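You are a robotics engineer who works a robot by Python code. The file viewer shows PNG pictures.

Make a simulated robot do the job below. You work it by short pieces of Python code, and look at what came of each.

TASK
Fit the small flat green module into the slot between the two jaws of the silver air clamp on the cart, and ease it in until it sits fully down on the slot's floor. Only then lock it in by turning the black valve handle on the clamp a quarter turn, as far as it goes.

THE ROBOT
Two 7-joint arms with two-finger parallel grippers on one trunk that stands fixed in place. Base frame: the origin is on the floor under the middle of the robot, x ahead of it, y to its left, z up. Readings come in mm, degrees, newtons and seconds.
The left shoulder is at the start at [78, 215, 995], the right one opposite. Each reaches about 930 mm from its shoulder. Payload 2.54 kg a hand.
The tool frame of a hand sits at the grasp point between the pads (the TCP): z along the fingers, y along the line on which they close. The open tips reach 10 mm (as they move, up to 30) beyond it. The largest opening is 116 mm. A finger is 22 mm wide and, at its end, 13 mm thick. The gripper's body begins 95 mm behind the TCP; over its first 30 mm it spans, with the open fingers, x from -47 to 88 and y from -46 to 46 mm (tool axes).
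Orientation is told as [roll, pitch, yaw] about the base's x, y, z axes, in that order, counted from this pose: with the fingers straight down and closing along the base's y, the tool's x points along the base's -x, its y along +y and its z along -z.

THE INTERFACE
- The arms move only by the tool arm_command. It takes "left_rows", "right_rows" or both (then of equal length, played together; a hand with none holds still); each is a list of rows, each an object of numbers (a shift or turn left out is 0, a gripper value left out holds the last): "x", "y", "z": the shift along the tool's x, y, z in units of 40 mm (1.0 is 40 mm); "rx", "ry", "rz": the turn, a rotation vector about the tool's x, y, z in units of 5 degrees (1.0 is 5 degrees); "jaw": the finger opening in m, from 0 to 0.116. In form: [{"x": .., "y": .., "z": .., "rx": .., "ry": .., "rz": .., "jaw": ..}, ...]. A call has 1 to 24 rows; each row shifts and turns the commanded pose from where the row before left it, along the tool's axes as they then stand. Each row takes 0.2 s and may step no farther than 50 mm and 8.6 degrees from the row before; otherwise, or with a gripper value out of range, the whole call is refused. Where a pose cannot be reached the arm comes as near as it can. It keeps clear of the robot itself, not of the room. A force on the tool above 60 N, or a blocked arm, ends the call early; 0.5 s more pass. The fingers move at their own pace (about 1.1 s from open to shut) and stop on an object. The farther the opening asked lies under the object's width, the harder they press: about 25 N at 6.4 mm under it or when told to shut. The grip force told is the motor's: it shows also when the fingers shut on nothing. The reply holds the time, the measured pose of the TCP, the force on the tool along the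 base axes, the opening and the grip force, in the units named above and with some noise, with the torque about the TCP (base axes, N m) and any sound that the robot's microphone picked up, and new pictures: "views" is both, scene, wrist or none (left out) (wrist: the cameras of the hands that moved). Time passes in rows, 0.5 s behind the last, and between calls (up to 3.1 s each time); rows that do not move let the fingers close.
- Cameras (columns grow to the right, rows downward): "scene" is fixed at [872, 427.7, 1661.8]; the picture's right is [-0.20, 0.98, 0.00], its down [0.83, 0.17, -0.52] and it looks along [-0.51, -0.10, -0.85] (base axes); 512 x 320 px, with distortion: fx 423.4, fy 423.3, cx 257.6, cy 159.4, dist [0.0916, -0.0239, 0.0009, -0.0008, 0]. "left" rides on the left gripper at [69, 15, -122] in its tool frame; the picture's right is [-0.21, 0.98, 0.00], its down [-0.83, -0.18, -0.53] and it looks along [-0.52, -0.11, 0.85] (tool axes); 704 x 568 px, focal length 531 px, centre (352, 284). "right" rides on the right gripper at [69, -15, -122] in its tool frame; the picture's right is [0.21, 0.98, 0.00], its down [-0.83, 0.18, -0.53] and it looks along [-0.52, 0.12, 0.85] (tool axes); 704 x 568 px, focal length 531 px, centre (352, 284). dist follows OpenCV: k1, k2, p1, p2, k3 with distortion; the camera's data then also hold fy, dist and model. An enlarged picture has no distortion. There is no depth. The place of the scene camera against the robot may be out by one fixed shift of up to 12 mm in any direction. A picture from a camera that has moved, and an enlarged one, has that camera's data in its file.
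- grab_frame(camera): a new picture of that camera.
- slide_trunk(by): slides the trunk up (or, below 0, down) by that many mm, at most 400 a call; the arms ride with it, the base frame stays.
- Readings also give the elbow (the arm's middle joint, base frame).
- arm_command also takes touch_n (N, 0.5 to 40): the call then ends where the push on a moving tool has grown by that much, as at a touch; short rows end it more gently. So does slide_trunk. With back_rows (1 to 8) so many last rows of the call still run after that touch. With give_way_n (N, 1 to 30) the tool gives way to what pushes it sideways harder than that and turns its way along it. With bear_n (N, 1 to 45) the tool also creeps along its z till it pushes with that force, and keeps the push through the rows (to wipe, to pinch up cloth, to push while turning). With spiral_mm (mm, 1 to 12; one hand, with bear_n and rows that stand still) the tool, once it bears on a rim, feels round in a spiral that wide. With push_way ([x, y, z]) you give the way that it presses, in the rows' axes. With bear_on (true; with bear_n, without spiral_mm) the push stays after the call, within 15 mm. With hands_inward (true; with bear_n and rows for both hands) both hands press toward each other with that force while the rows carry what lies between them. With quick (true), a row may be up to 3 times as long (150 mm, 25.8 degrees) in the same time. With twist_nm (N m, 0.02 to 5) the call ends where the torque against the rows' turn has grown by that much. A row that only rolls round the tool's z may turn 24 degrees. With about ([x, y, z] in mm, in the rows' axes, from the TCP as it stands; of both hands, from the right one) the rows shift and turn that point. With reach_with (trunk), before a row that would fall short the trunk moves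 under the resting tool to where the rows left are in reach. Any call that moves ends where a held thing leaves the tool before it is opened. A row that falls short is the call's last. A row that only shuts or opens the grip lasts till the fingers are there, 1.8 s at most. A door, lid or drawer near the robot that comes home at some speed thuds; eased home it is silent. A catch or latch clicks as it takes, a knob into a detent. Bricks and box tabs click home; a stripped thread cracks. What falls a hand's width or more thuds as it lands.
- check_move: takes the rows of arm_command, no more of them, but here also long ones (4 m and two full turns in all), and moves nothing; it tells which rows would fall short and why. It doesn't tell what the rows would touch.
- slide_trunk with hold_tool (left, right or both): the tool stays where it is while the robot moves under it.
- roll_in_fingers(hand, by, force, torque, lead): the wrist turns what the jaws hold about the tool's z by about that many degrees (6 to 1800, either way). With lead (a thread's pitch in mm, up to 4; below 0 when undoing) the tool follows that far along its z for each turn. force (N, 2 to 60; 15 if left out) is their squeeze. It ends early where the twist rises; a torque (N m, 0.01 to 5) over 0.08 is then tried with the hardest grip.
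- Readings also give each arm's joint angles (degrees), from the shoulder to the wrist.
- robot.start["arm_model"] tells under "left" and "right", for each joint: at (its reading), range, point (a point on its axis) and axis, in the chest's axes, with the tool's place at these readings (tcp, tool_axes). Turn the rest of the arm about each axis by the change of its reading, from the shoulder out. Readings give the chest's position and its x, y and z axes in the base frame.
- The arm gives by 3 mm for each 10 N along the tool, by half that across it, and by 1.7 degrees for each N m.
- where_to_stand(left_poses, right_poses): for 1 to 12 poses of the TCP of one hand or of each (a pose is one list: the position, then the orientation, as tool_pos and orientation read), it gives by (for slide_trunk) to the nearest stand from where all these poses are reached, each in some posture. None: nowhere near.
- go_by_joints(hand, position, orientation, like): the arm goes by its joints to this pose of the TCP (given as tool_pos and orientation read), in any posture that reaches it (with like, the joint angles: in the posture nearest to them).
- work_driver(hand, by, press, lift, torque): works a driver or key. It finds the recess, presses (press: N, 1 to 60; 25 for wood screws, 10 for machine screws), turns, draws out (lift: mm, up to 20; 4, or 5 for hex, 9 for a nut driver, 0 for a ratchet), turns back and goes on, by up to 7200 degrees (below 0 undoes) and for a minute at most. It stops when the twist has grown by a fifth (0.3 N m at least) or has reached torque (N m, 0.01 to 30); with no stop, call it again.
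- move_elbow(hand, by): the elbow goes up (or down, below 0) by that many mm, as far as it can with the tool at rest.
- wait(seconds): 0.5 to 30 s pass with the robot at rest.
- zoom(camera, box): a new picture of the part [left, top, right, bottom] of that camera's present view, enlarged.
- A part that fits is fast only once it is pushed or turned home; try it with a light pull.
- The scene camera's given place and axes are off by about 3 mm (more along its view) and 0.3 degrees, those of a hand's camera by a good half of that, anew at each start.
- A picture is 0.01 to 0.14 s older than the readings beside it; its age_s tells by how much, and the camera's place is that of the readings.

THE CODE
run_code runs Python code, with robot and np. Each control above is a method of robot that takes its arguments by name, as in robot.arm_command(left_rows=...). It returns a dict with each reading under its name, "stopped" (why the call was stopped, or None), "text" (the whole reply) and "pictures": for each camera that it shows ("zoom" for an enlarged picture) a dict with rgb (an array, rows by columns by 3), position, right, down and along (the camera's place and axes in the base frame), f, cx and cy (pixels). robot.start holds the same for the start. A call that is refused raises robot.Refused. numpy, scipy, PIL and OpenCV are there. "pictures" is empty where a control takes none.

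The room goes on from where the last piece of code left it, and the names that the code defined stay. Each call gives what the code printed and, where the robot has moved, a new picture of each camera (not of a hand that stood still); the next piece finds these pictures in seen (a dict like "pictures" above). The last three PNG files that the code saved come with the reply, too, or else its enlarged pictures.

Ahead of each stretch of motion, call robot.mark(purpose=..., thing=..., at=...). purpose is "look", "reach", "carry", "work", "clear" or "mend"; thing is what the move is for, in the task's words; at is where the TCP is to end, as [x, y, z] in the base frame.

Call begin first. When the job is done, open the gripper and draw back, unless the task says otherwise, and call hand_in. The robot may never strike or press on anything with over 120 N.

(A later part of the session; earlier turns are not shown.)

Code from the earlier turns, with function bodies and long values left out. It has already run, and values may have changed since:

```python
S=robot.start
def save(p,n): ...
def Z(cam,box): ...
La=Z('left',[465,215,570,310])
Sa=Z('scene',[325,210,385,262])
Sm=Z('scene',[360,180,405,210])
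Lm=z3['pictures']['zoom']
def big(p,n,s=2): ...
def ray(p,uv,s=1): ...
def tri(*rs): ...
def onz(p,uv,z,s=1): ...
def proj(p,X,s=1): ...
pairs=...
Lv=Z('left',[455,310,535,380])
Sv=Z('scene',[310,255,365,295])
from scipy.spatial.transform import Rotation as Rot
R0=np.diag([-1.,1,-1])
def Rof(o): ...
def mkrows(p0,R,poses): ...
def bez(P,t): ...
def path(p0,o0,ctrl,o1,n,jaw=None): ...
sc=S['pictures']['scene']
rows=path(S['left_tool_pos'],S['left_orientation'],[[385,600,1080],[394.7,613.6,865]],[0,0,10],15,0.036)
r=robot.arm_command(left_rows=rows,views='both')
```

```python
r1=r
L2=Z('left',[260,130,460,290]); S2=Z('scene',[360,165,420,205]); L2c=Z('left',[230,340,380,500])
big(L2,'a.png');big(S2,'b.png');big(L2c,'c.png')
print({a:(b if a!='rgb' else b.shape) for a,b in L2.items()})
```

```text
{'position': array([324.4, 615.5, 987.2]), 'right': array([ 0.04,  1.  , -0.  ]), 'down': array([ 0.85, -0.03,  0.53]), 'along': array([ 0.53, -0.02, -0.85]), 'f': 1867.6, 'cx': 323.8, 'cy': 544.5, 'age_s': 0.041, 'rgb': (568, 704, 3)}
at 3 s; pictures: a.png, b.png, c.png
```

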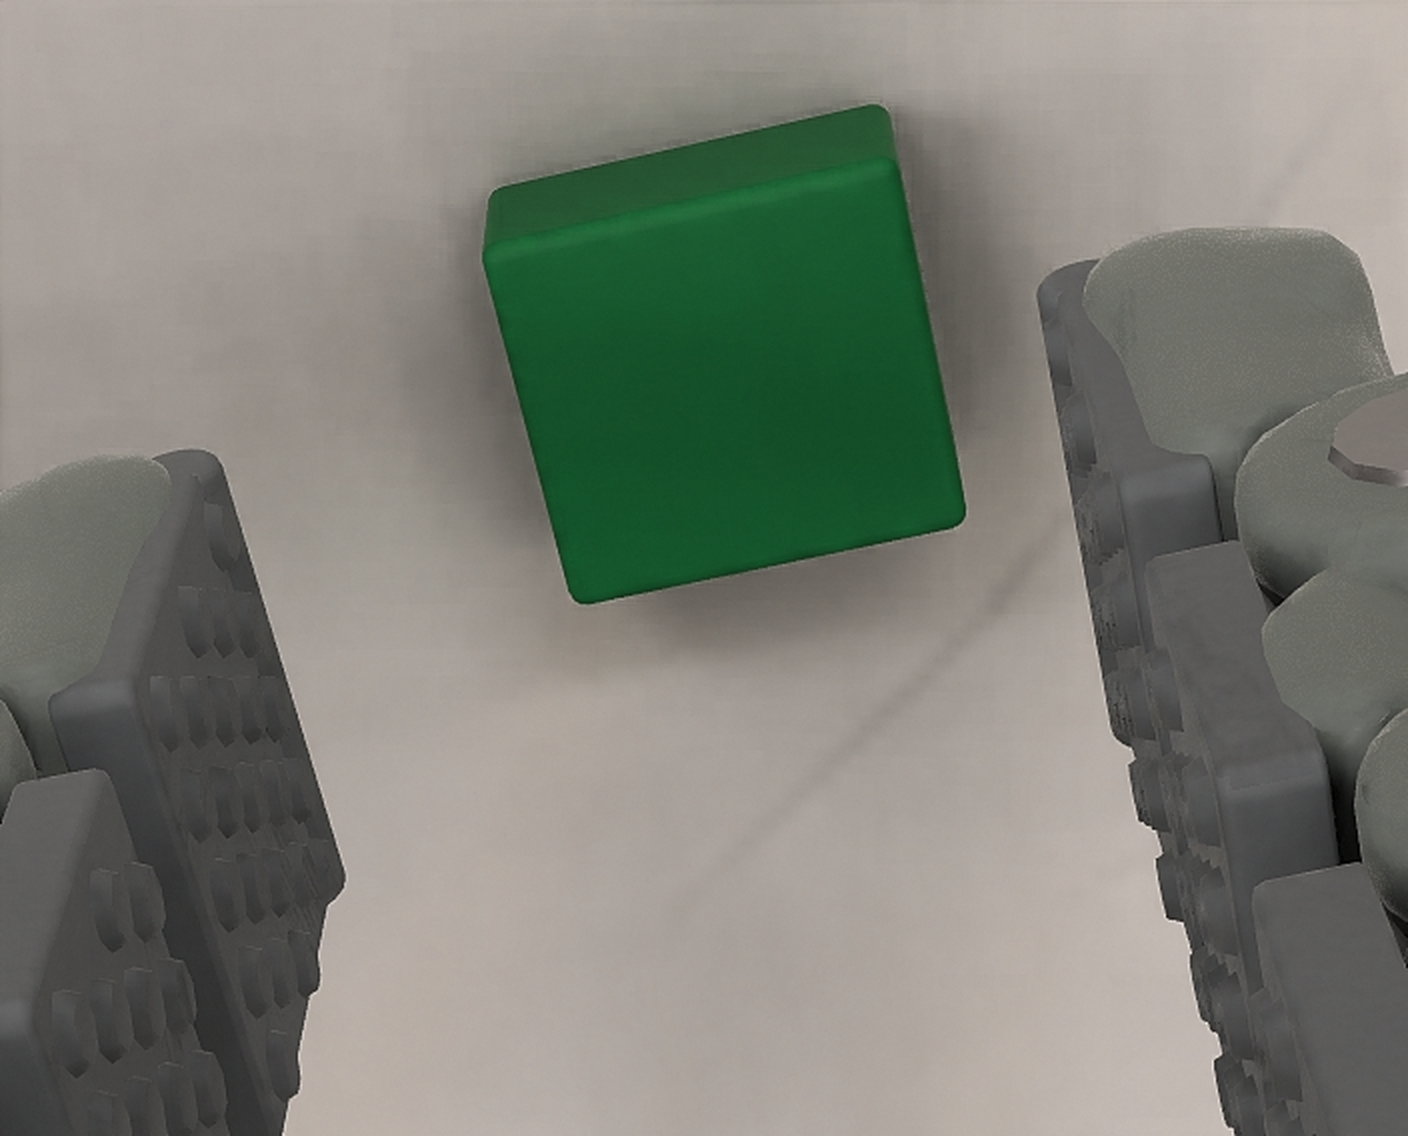

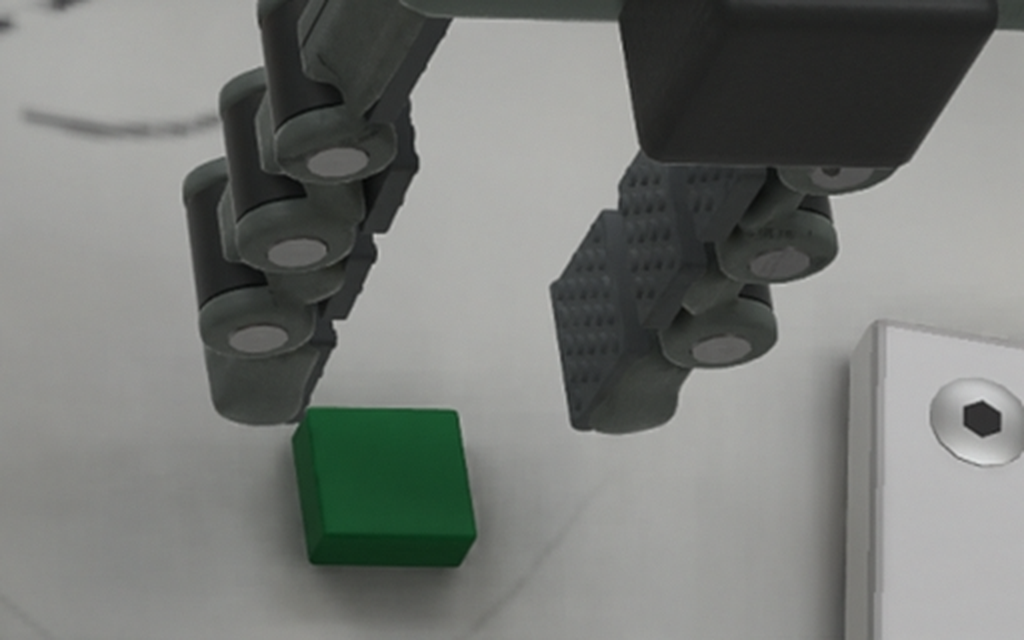

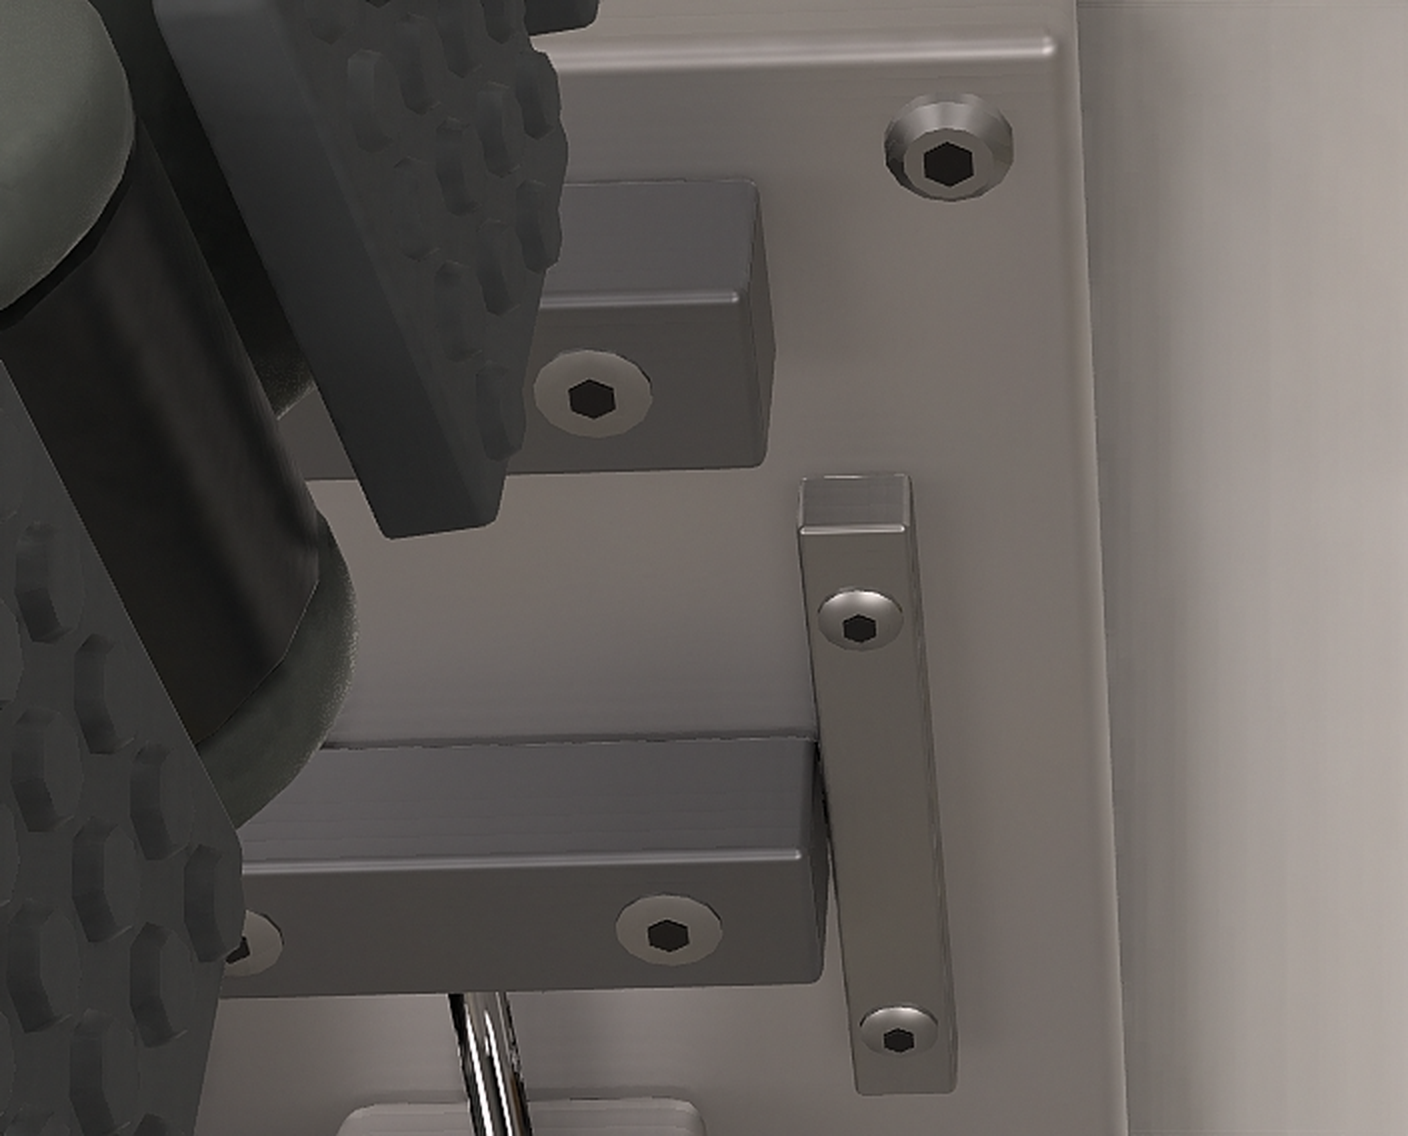

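```python
p=np.array(r1['left_tool_pos']);R=Rof(r1['left_orientation'])
def tool(X): return R.T@(X-p)
print('cam in tool',tool(L2['position']))
ms=[]
for a,b,c in [((481,245),(307,408),(233,256)),((897,155),(458,409),(438,176)),((969,524),(477,536),(470,354)),((576,607),(324,535),(270,431))]:
    x,e=tri(ray(L2,a,2),ray(S2,b,2)); x2,e2=tri(ray(L2,a,2),ray(Lm,c)); ms.append(x)
    print('mod',x,e,tool(x),'| LL',x2,e2)
print(np.mean(ms,0))
for a,b in [((1036,275),(550,286)),((1115,745),(571,431))]:
    x,e=tri(ray(L2,a,2),ray(S2,b,2)); print('tip',x,e,tool(x))
def ony(P,uv,y,s=2,ax=1):
    o,d=ray(P,uv,s);o=tool(o);d=R.T@d;return o+d*(y-o[ax])/d[ax]
for uv,y in [((1036,275),18.5),((1115,745),18.5),((217,450),-18.5),((348,890),-18.5)]: print(ony(L2,uv,y))
for k,uv in {'fs2':(592,399),'ms2':(668,936),'r3':(859,628),'r4':(899,1040),'c2':(948,163)}.items():
    print(k,*tri(ray(L2c,uv,2),ray(Sa,pairs[k][1],2)),'| LL',*tri(ray(L2c,uv,2),ray(La,pairs[k][0],2)))
print('rail bottom',tri(ray(L2c,(803,477),2),ray(La,(1035,347),2)),'top',tri(ray(L2c,(799,530),2),ray(La,(1052,381),2)))
print('jaw bottom',tri(ray(L2c,(818,737),2),ray(La,(1033,610),2)),'top',tri(ray(L2c,(812,855),2),ray(La,(1068,671),2)))
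print('mod bottom',tri(ray(L2,(490,188),2),ray(Lm,(204,233))),tri(ray(L2,(888,101),2),ray(Lm,(404,153))))
```

```text
cam in tool [  69.95   15.13 -120.36]
mod [385.67 603.08 809.42] [-0.45 -1.56 -0.06] [11.18 -7.84 57.22] | LL [388.12 604.45 806.58] [ 0.89 -0.    0.31]
mod [381.83 623.61 810.29] [-0.28 -1.44 -0.17] [11.36 13.04 56.35] | LL [384.31 625.23 806.75] [ 0.9  -0.04  0.29]
mod [401.25 627.17 810.18] [-0.23 -1.46 -0.21] [-8.37 13.14 56.39] | LL [404.82 629.2  804.78] [0.75 0.13 0.34]
mod [405.22 606.65 809.51] [-0.42 -1.68 -0.12] [-8.69 -7.76 57.06] | LL [408.51 608.28 805.24] [0.72 0.13 0.32]
[393.49 615.13 809.85]
tip [377.34 627.94 840.34] [-0.17 -1.12 -0.17] [15.13 18.09 26.31]
tip [399.08 631.71 839.97] [-0.14 -1.15 -0.21] [-6.93 17.99 26.61]
[23.82 18.5   2.09]
[ 4.47 18.5   4.09]
[  9.25 -18.5   40.35]
[-14.24 -18.5   40.07]
fs2 [481.94 580.76 821.92] [-0.43 -1.61 -0.09] | LL [487.47 581.78 817.57] [0.48 0.38 0.38]
ms2 [531.22 580.8  821.32] [-0.34 -1.5  -0.13] | LL [537.66 581.8  817.21] [0.36 0.42 0.36]
r3 [508.42 594.89 815.96] [-0.29 -1.44 -0.16] | LL [514.49 596.19 811.49] [0.39 0.42 0.38]
r4 [550.04 594.99 815.64] [-0.26 -1.41 -0.18] | LL [557.16 596.26 811.16] [0.29 0.41 0.33]
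c2 [472.55 602.48 812.59] [-0.29 -1.44 -0.16] | LL [478.12 603.97 807.6 ] [0.53 0.42 0.42]
rail bottom (array([506.17, 592.73, 805.83]), array([0.4 , 0.38, 0.35])) top (array([507.01, 592.7 , 809.92]), array([0.47, 0.46, 0.42]))
jaw bottom (array([531.26, 591.93, 805.78]), array([0.33, 0.38, 0.33])) top (array([531.4 , 591.89, 815.64]), array([0.21, 0.26, 0.22]))
mod bottom (array([388.35, 604.51, 797.02]), array([ 0.86, -0.02,  0.29])) (array([384.55, 625.29, 796.92]), array([ 0.8 , -0.06,  0.25]))
at 3 s; pictures: none, as the robot has not moved
```

```python
g=robot.grab_frame(camera='left'); print(g['text']); print({a:(b if a!='rgb' else b.shape) for a,b in g['pictures']['left'].items()})
print(r1['pictures']['left']['position'], seen.keys())
np.set_printoptions(precision=4)
for P in (S['pictures']['left'],r1['pictures']['left'],L2,L2c,g['pictures']['left']): print(P['position'],P['right'],P['down'],P['along'])
np.set_printoptions(precision=2)
F1=Z('left',[235,180,335,275]);F2=Z('left',[385,150,485,245]);F3=Z('scene',[366,172,410,200])
big(F1,'a.png');big(F2,'b.png');big(F3,'c.png')
```

```text
taken
{'position': array([324.4, 615.5, 987.2]), 'right': array([ 0.04,  1.  , -0.  ]), 'down': array([ 0.85, -0.03,  0.53]), 'along': array([ 0.53, -0.02, -0.85]), 'f': 530.6, 'cx': 352.0, 'cy': 284.0, 'age_s': 0.041, 'rgb': (568, 704, 3)}
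[324.4 615.5 987.2] dict_keys(['scene', 'right', 'left'])
[ 231.5  462.6 1259.2] [0.2166 0.9762 0.0017] [ 0.8256 -0.1841  0.5333] [ 0.521  -0.1142 -0.8459]
[324.4 615.5 987.2] [ 0.0406  0.9992 -0.001 ] [ 0.8474 -0.0339  0.5299] [ 0.5294 -0.0222 -0.8481]
[324.4 615.5 987.2] [ 0.0406  0.9992 -0.001 ] [ 0.8474 -0.0339  0.5299] [ 0.5294 -0.0222 -0.8481]
[324.4 615.5 987.2] [ 0.0406  0.9992 -0.001 ] [ 0.8474 -0.0339  0.5299] [ 0.5294 -0.0222 -0.8481]
[324.4 615.5 987.2] [ 0.0406  0.9992 -0.001 ] [ 0.8474 -0.0339  0.5299] [ 0.5294 -0.0222 -0.8481]
at 3 s; pictures: a.png, b.png, c.png
```

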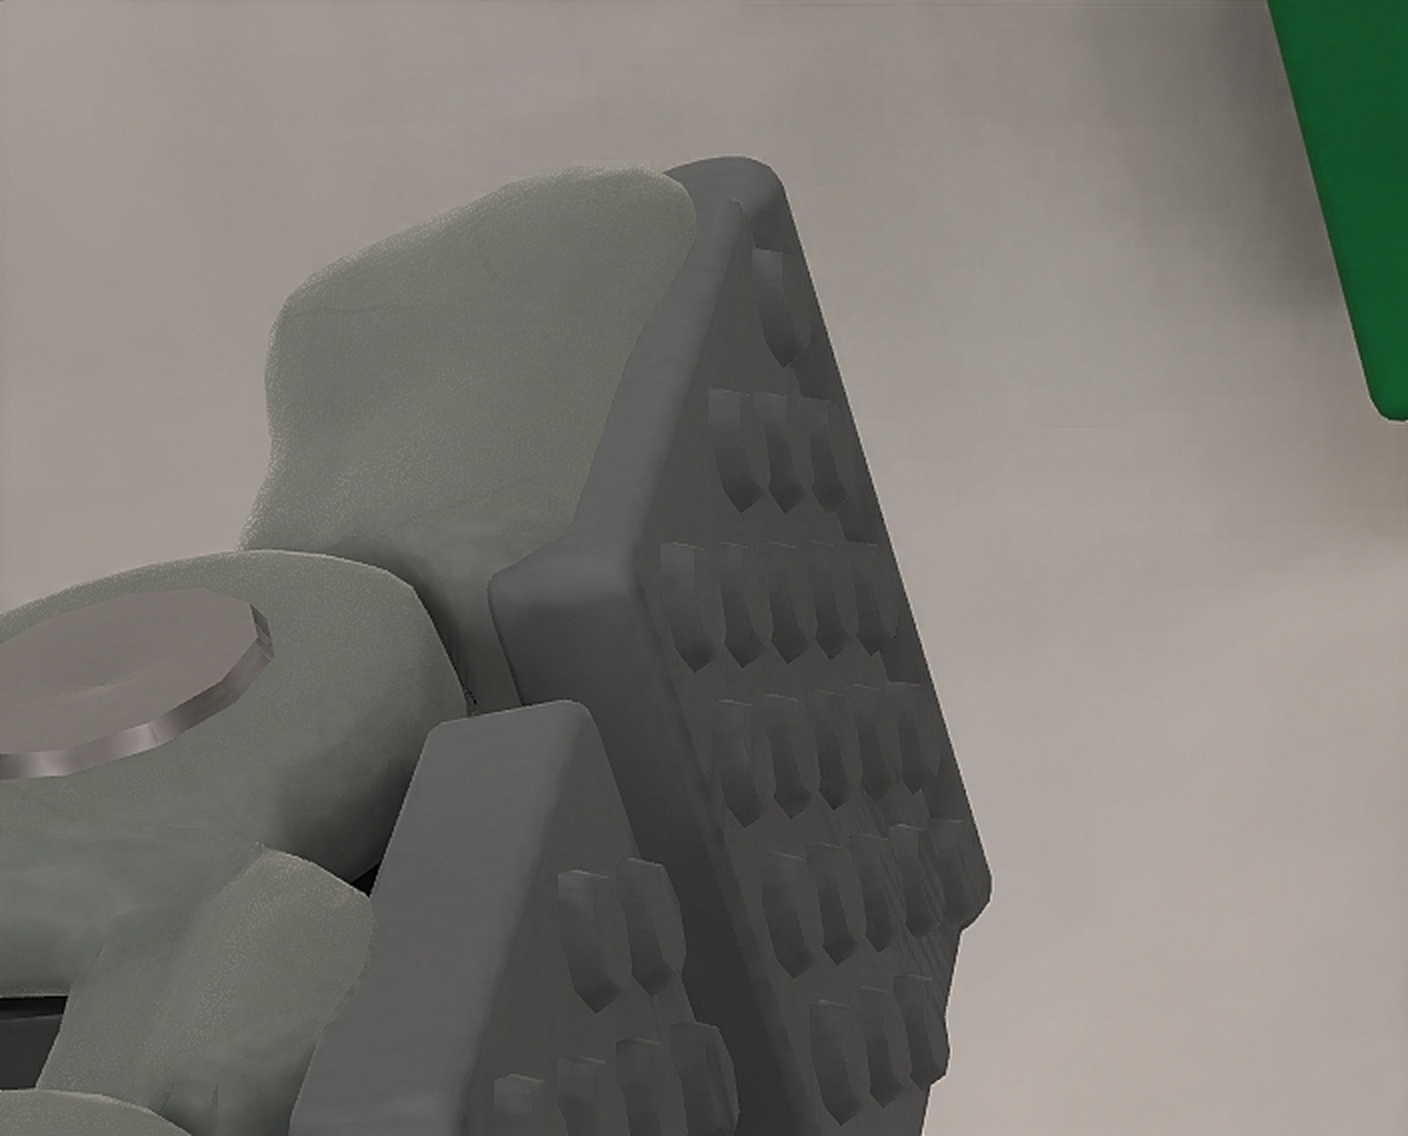

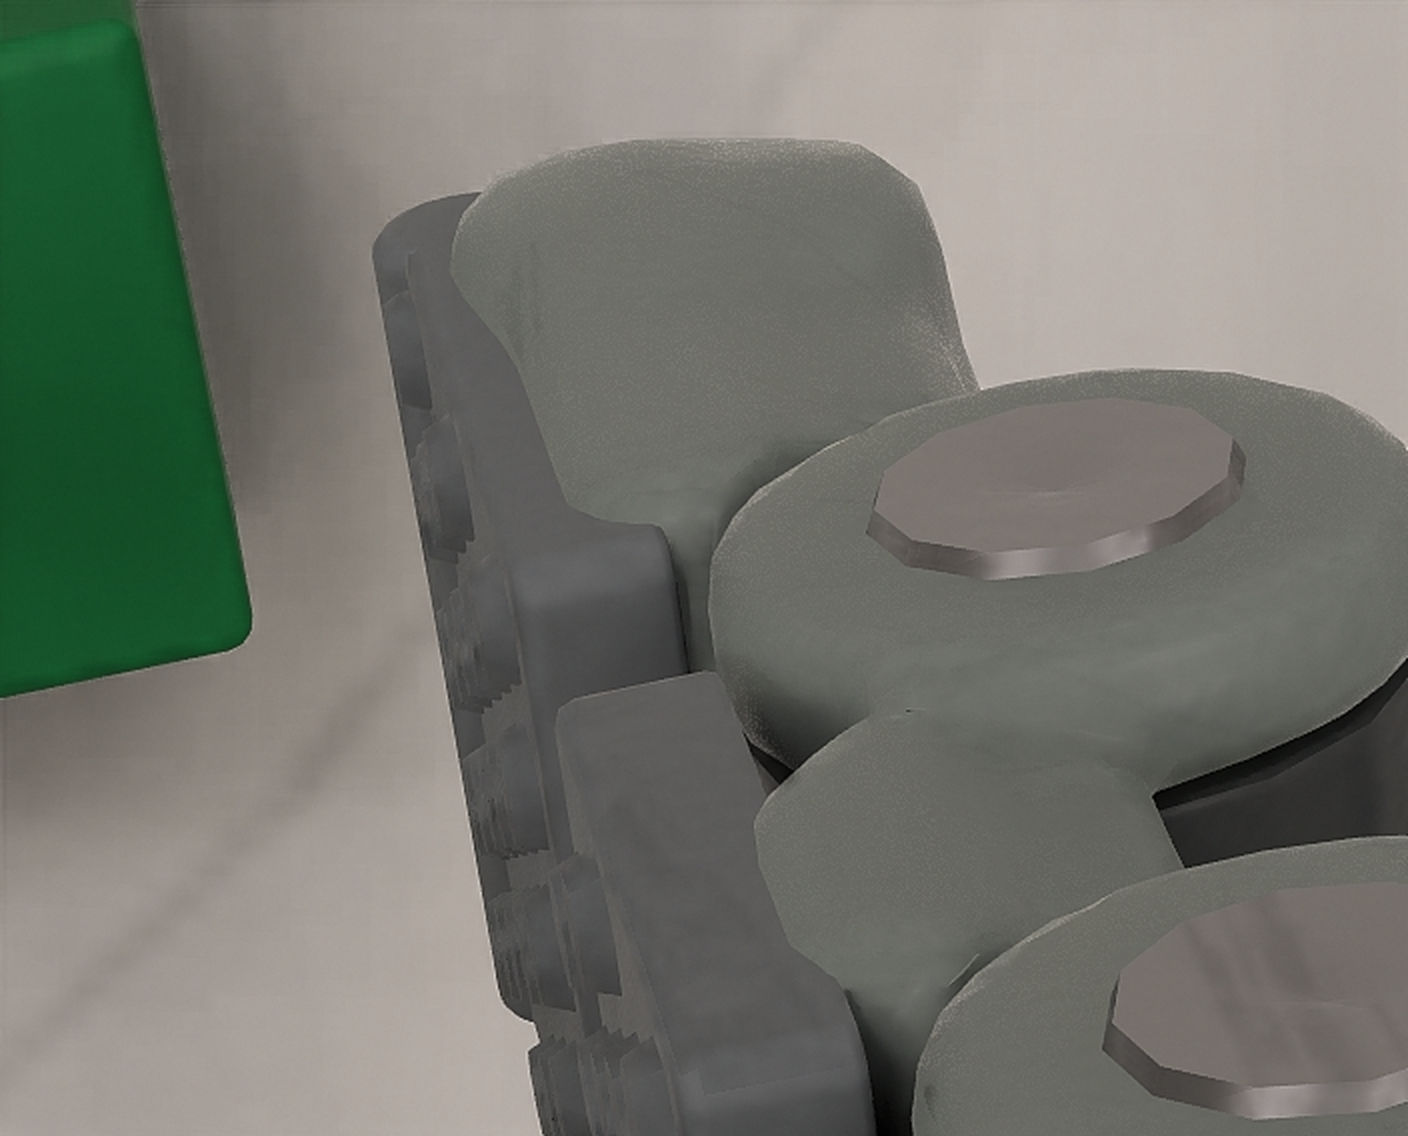

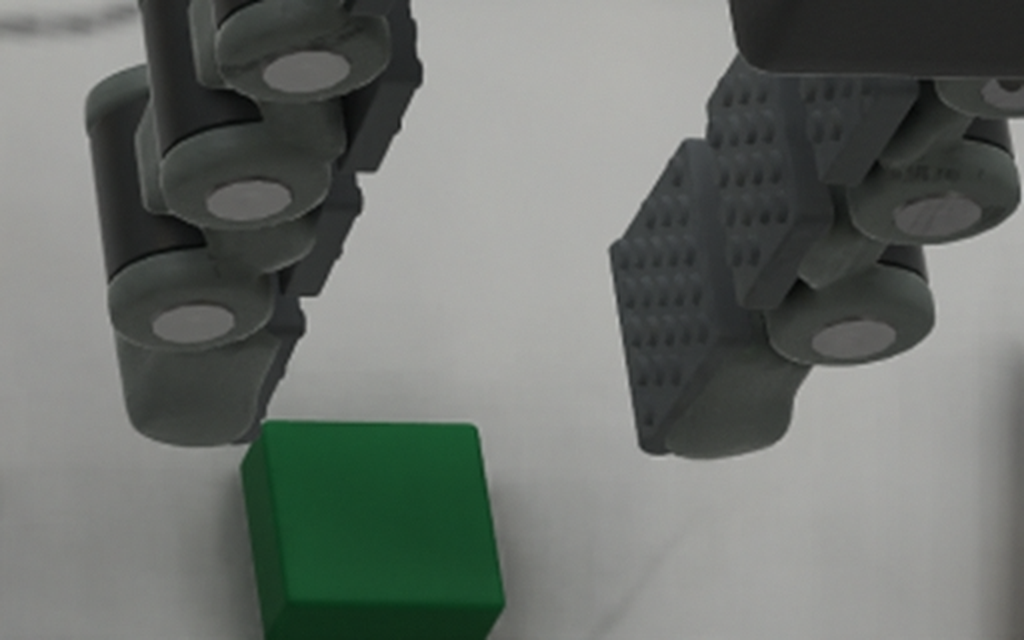

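```python
from scipy.optimize import least_squares
def C(P): 
    M=np.array([P['right'],P['down'],P['along']]).T; U,_,V=np.linalg.svd(M); return U@V
am=S['arm_model']['left']; Rt0=np.array(am['tool_axes']).T; U,_,V=np.linalg.svd(Rt0); Rt0=U@V
pt0=np.array(am['tcp'])+S['chest position']
P0=S['pictures']['left']; Mt=Rt0.T@(P0['position']-pt0); MR=Rt0.T@C(P0)
def tcp_of(P):
    R=C(P)@MR.T; return P['position']-R@Mt,R
def ori(R): return Rot.from_matrix(R@R0).as_euler('xyz',degrees=True)
print(Mt,tcp_of(L2)[0],ori(tcp_of(L2)[1]))
obs=[]  # name, picture, uv (in picture px), cam id
def add(n,P,uv,s,c): obs.append((n,P,np.array(uv)/s,c))
for k,(a,b) in pairs.items(): add(k,La,a,2,0);add(k,Sa,b,2,'s')
for k,uv in {'fs2':(592,399),'ms2':(668,936),'r3':(859,628),'r4':(899,1040),'c2':(948,163)}.items(): add(k,L2c,uv,2,1)
for i,(a,b,c) in enumerate([((481,245),(398,223),(233,256)),((897,155),(597,226),(438,176)),((969,524),(623,393),(470,354)),((576,607),(419,391),(270,431))]):
    add(f'm{i}',L2,a,2,1);add(f'm{i}',Sm,b,2,'s');add(f'm{i}',Lm,c,1,0)
add('mb0',L2,(490,188),2,1);add('mb0',Lm,(204,233),1,0);add('mb0',Sm,(375,266),2,'s')
add('railb',L2c,(803,477),2,1);add('railb',La,(1035,347),2,0);add('railt',L2c,(799,530),2,1);add('railt',La,(1052,381),2,0);add('railt',Sa,(683,322),2,'s')
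for k,(a,b) in {'lab1':((44,470),(223,213)),'lab3':((225,951),(249,495))}.items(): add(k,La,a,2,0);add(k,Sa,b,2,'s')
for k,(a,b) in {'mark_in1':((710,851),(495,211)),'mark_in2':((712,880),(493,230)),'mark_out1':((874,825),(579,227)),'mark_out2':((876,852),(578,246)),
 'cyl1':((1089,187),(736,97)),'cyl2':((1388,135),(881,125)),'cyl3':((1130,800),(699,496))}.items(): add(k,Lv,a,2,0);add(k,Sv,b,2,'s')
fobs=[((1,-1),F1,(778,165),1),((-1,-1),F1,(994,895),1),((1,1),F2,(368,228),1),((-1,1),F2,(503,1018),1),((1,1),F3,(609,247),'s'),((-1,1),F3,(641,454),'s'),((-1,-1),F3,(252,442),'s')]
def camfix(P,c,x):
    Q=dict(P);M=C(P)
    if c=='s': Q['position']=P['position']+x[0:3]; M=M@Rot.from_rotvec(x[3:6],degrees=True).as_matrix()
    else: Q['position']=P['position']+M@x[6:9]; M=M@Rot.from_rotvec(x[9:12],degrees=True).as_matrix()
    Q['right'],Q['down'],Q['along']=M.T; return Q
def solve():
    names=sorted({o[0] for o in obs})
    X0=[tri(*[ray(o[1],o[2]) for o in obs if o[0]==n])[0] for n in names]
    pT,RT=tcp_of(L2)
    def res(x):
        X=dict(zip(names,x[15:].reshape(-1,3)));out=[];cache={}
        for n,P,uv,c in obs:
            if id(P) not in cache: cache[id(P)]=camfix(P,c,x)
            Q=cache[id(P)];d=np.linalg.norm(X[n]-Q['position'])
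            out+=list((proj(Q,X[n])-uv)*d/P['f']/0.2)
        for (sx,sy),P,uv,c in fobs:
            Q=camfix(P,c,x);Y=pT+RT@np.array([sx*x[12],sy*x[13],x[14]]);d=np.linalg.norm(Y-Q['position'])
            out+=list((proj(Q,Y)-np.array(uv)/2)*d/P['f']/0.25)
        out+=list(x[0:3]/7)+list(x[3:6]/0.3)+list(x[6:9]/2)+list(x[9:12]/0.2)
        return np.array(out)
    s=least_squares(res,np.r_[np.zeros(12),11,18,27,np.ravel(X0)])
    sd=np.sqrt(np.diag(np.linalg.inv(s.jac.T@s.jac)))
    print('cost',s.cost,len(s.fun),s.x[:15],sd[:15])
    X=dict(zip(names,s.x[15:].reshape(-1,3)))
    for n,e in zip(names,sd[15:].reshape(-1,3)): print(n,X[n],e)
    return s.x,X
xc,X=solve()
```

```text
[  68.91   14.82 -122.39] [394.32 612.82 864.51] [-0.09  0.27 10.19]
cost 14.684005465773097 168 [ 8.35  0.51 -1.85  0.11  0.05 -0.2  -0.84  0.64  0.2   0.11 -0.01 -0.3  11.08 18.17 29.55] [2.91 2.53 2.94 0.2  0.15 0.15 0.17 1.07 1.64 0.08 0.05 0.11 0.1  0.1  1.99]
c1 [476.81 513.72 808.59] [0.36 0.28 2.  ]
c2 [476.58 602.93 808.66] [0.22 0.23 1.98]
cyl1 [573.14 557.18 830.86] [0.35 0.44 2.01]
cyl2 [573.03 575.16 830.86] [0.34 0.43 2.01]
cyl3 [623.27 557.33 830.73] [0.41 0.54 2.02]
fj_in1 [493.34 541.13 817.21] [0.31 0.29 1.99]
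fj_in2 [493.32 590.79 817.18] [0.25 0.28 1.99]
fs1 [486.28 550.76 818.22] [0.29 0.28 1.99]
fs2 [486.14 580.92 818.4 ] [0.24 0.25 1.97]
lab1 [499.04 512.82 806.56] [0.37 0.32 2.  ]
lab3 [549.09 522.97 806.63] [0.38 0.4  2.01]
m0 [388.25 603.48 804.69] [0.18 0.16 2.01]
m1 [384.34 624.33 804.69] [0.17 0.17 2.02]
m2 [403.99 627.87 805.01] [0.17 0.16 2.01]
m3 [408.01 607.05 804.9 ] [0.18 0.16 2.  ]
mark_in1 [601.31 526.86 853.32] [0.44 0.51 2.01]
mark_in2 [603.67 526.84 853.33] [0.44 0.51 2.01]
mark_out1 [601.25 536.83 853.43] [0.42 0.51 2.01]
mark_out2 [603.55 536.9  853.32] [0.43 0.51 2.01]
mb0 [388.44 603.46 795.07] [0.18 0.16 2.02]
mj_in1 [529.51 541.52 816.65] [0.34 0.36 2.  ]
mj_in2 [528.99 590.72 817.08] [0.28 0.34 2.  ]
ms1 [535.98 551.02 817.97] [0.33 0.37 2.  ]
ms2 [535.88 581.13 818.15] [0.29 0.34 1.98]
r1 [512.91 536.57 812.46] [0.33 0.33 2.  ]
r2 [555.07 536.68 812.34] [0.36 0.4  2.01]
r3 [512.82 595.34 812.43] [0.26 0.3  1.98]
r4 [554.83 595.52 812.41] [0.3  0.37 1.98]
railb [504.54 591.86 806.85] [0.46 0.29 2.03]
railt [505.06 591.81 811.29] [0.25 0.28 1.98]
at 3 s; pictures: none, as the robot has not moved
```

```python
def now():
    P=robot.grab_frame(camera='left')['pictures']['left']; p,R=tcp_of(P); return p,ori(R)
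def brief(r):
    print('\n'.join(l for l in r['text'].split('\n') if not l.startswith(('right','chest','trunk')))); print('stopped',r['stopped'],'| cam pose',*now())
p,o=now()
tg=[396.1,615.7,829.6]
robot.mark(purpose='reach',thing='green module',at=tg)
r=robot.arm_command(left_rows=path(p,o,[[396.1,615.7,850],tg],[0,0,10.4],6),touch_n=5,views='both'); brief(r)
L3=Z('left',[260,140,460,300]); S3=Z('scene',[362,176,406,204]); big(L3,'a.png');big(S3,'b.png')
```

```text
time_s: 5.5
left_tool_pos: [396.9, 614.8, 831.6]
left_orientation: [0.0, -0.4, 10.1]
left_contact_force: [0.1, 0.5, 0.1]
left_wrist_torque: [0.01, -0.03, 0.01]
left_finger_gap: 35.9
left_grasp_force: 0.1
left_joint angles: [110.8, 7.2, 97.5, 90.0, 69.3, 80.4, 95.9]
left_elbow: [399.3, 278.8, 1117.6]
left joints allow a turn about the tool's z of: [330.0, -80.0]
stopped None | cam pose [396.18 614.86 829.91] [-0.07 -0.24 10.35]
at 5 s; pictures: scene, left, a.png, b.png
```

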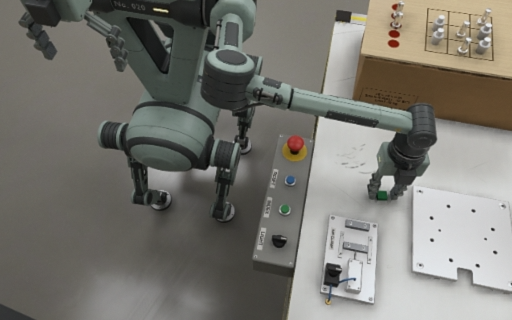

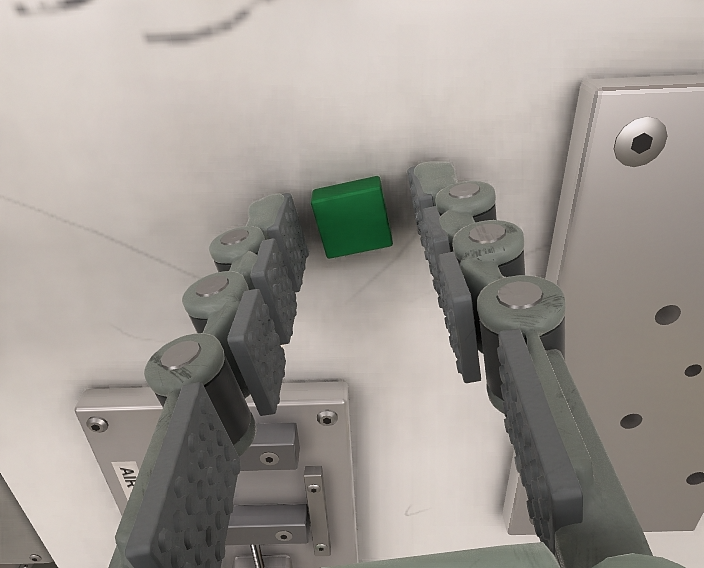

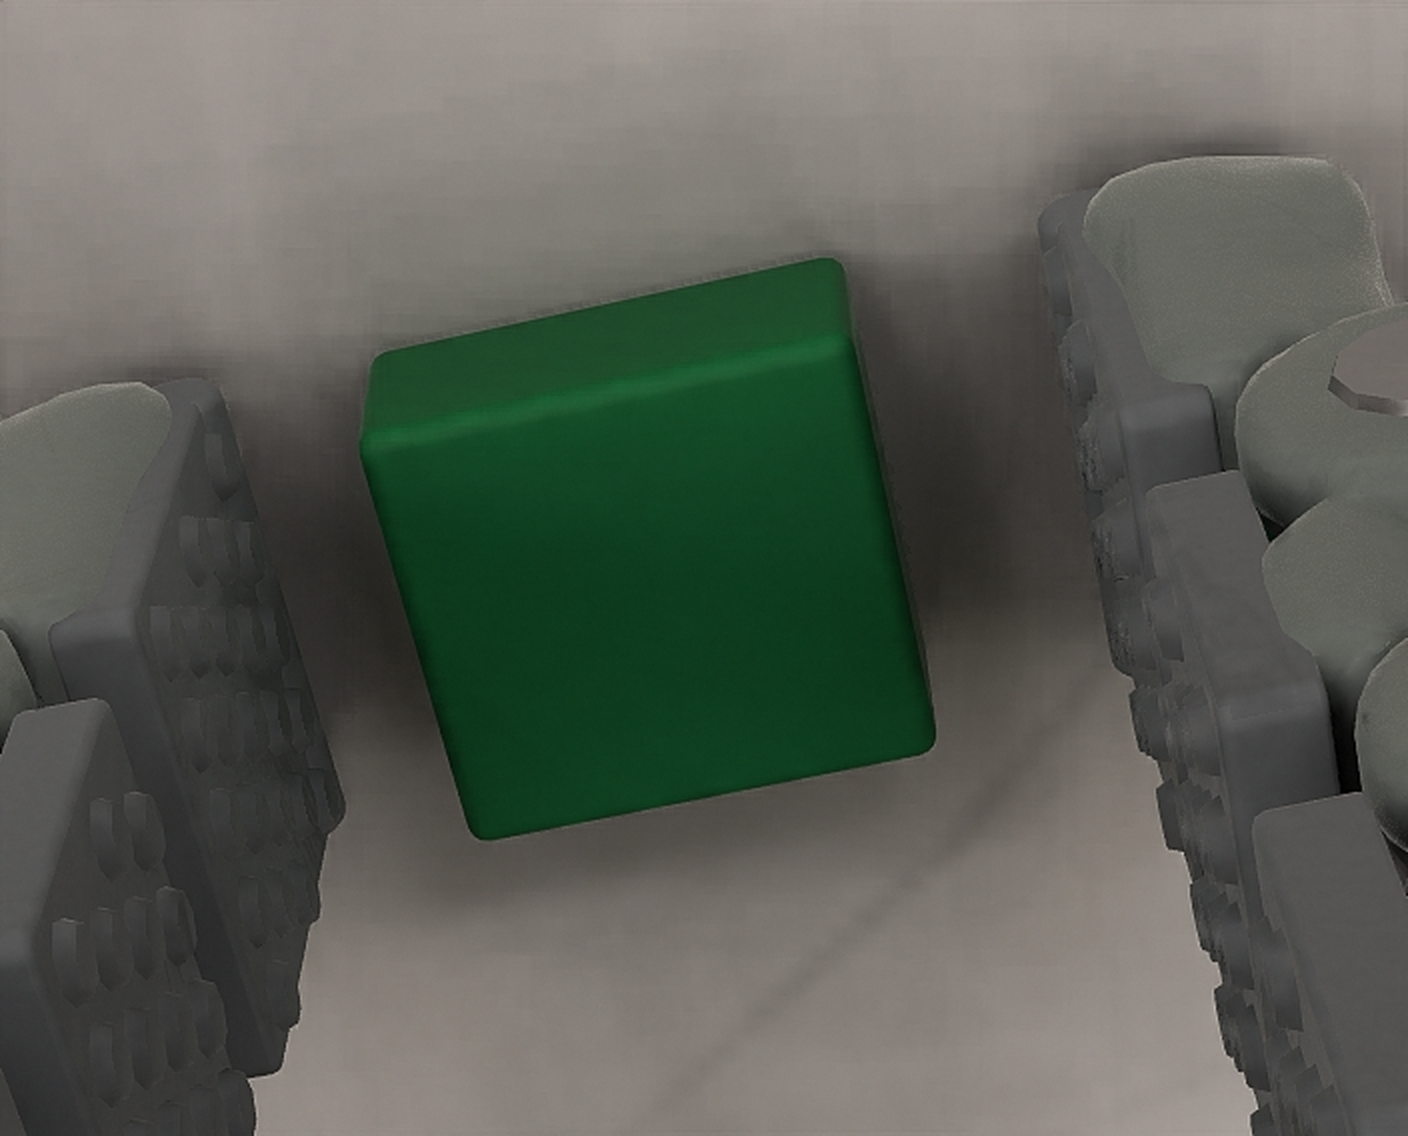

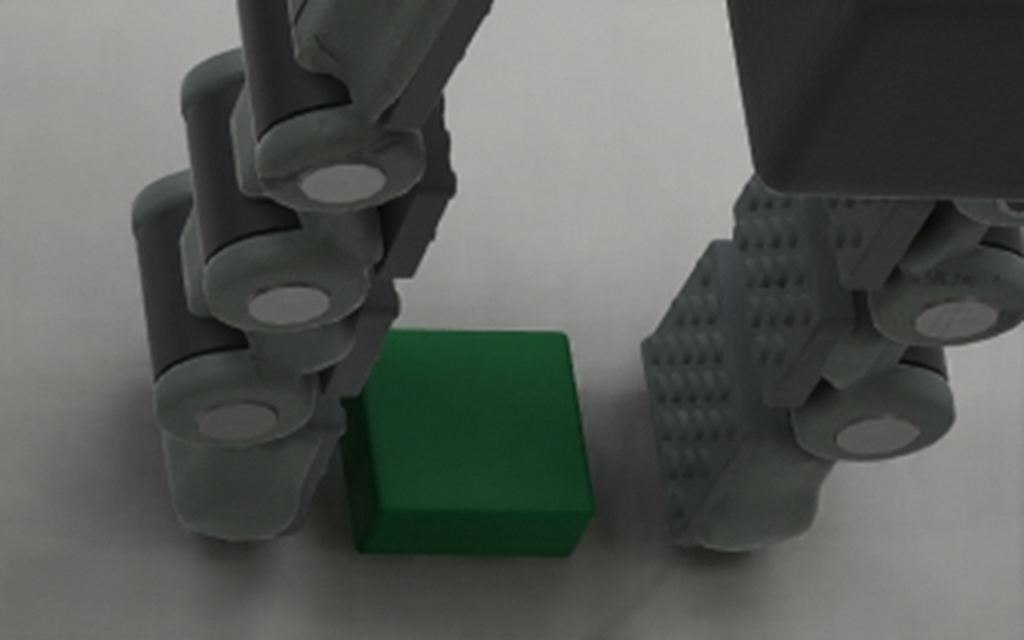

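```python
def T(PL,a,PS,b): return tri(ray(camfix(PL,1,xc),a,2),ray(camfix(PS,'s',xc),b,2))
print('tip',T(L3,(1037,207),S3,(641,344)),T(L3,(1117,675),S3,(674,547)))
print('mod',T(L3,(852,335),S3,(568,333)),T(L3,(939,750),S3,(595,512)),T(L3,(474,843),S3,(380,510)))
```

```text
tip (array([381.94, 631.45, 800.85]), array([0.14, 0.9 , 0.13])) (array([404.08, 635.56, 801.  ]), array([0.1 , 0.9 , 0.16]))
mod (array([385.24, 623.23, 806.18]), array([0.14, 0.73, 0.09])) (array([404.74, 626.86, 806.33]), array([0.09, 0.6 , 0.09])) (array([408.78, 606.13, 806.46]), array([0.18, 0.7 , 0.05]))
at 5 s; pictures: none, as the robot has not moved
```

```python
r=robot.arm_command(left_rows=[{'jaw':0.015}],views='both'); brief(r)
L4=Z('left',[260,140,460,300]); S4=Z('scene',[362,176,406,204]); big(L4,'a.png');big(S4,'b.png')
```

```text
time_s: 6.2
left_tool_pos: [396.8, 614.8, 831.5]
left_orientation: [0.0, -0.4, 10.1]
left_contact_force: [0.2, -0.3, -0.2]
left_mean force: [0.22, -0.24, -0.08]
left_wrist_torque: [0.0, 0.0, -0.04]
left_finger_gap: 21.3
left_grasp_force: 15.0
left_joint angles: [110.8, 7.2, 97.5, 90.0, 69.3, 80.4, 95.9]
left_elbow: [399.3, 278.8, 1117.6]
left joints allow a turn about the tool's z of: [330.0, -80.0]
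stopped None | cam pose [396.18 614.87 829.81] [-0.07 -0.24 10.36]
at 6 s; pictures: scene, left, a.png, b.png
```

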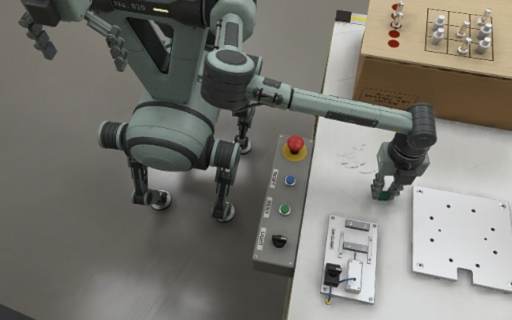

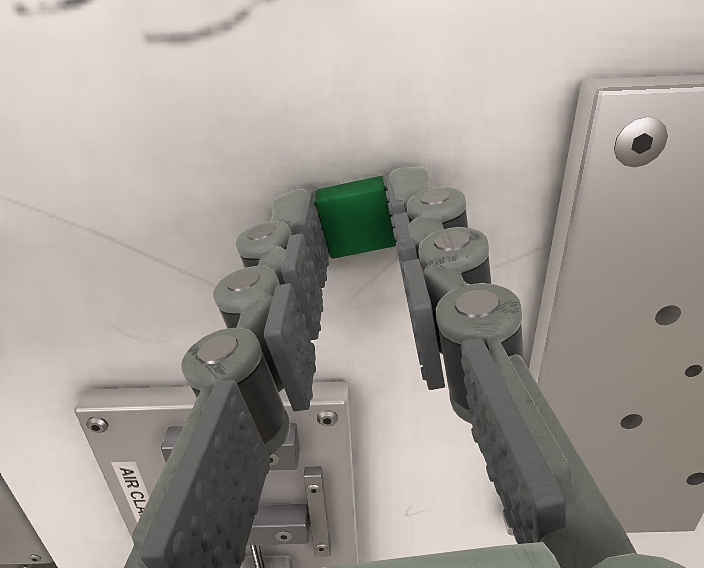

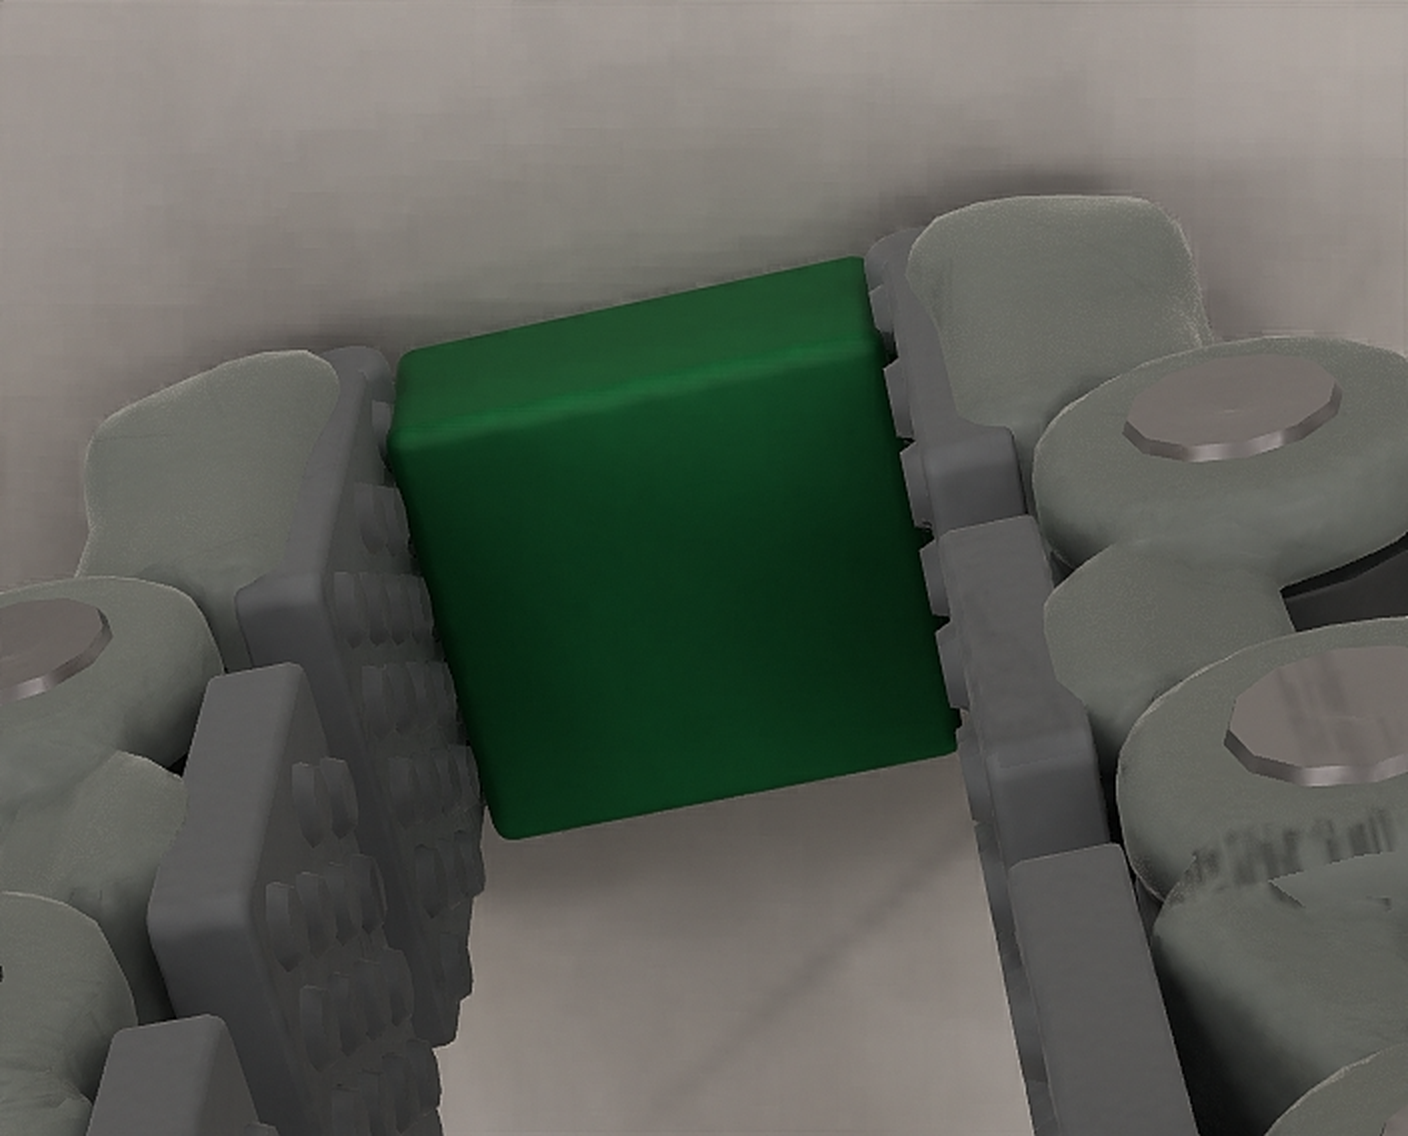

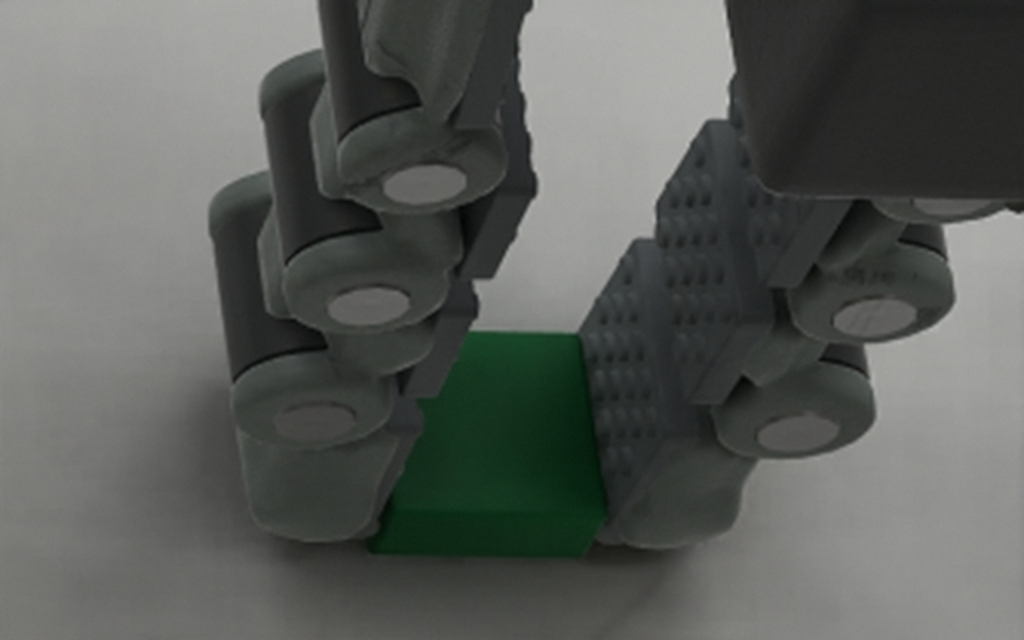

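```python
p,o=now()
tg=[508,565.7,860]
robot.mark(purpose='carry',thing='green module',at=[508,565.7,841])
rows=path(p,o,[[p[0],p[1],895],[500,569,895],tg],[-0.07,-0.24,0],11)
print(robot.check_move(left_rows=rows)['text'])
r=robot.arm_command(left_rows=rows,views='both'); brief(r)
L5=Z('left',[200,90,520,340]); S5=Z('scene',[325,205,390,255]); big(L5,'a.png');big(S5,'b.png')
```

```text
every row is in reach
time_s: 8.9
left_tool_pos: [509.2, 566.4, 861.8]
left_orientation: [0.0, -0.2, 0.0]
left_contact_force: [-0.8, -0.2, -0.2]
left_wrist_torque: [0.02, 0.0, 0.0]
left_finger_gap: 21.3
left_grasp_force: 23.7
left_joint angles: [110.3, 1.1, 98.8, 76.9, 68.3, 86.1, 104.4]
left_elbow: [407.7, 241.6, 1110.4]
left joints allow a turn about the tool's z of: [310.0, -70.0]
stopped None | cam pose [510.53 565.69 861.36] [-0.11 -0.18  0.12]
at 9 s; pictures: scene, left, a.png, b.png
```

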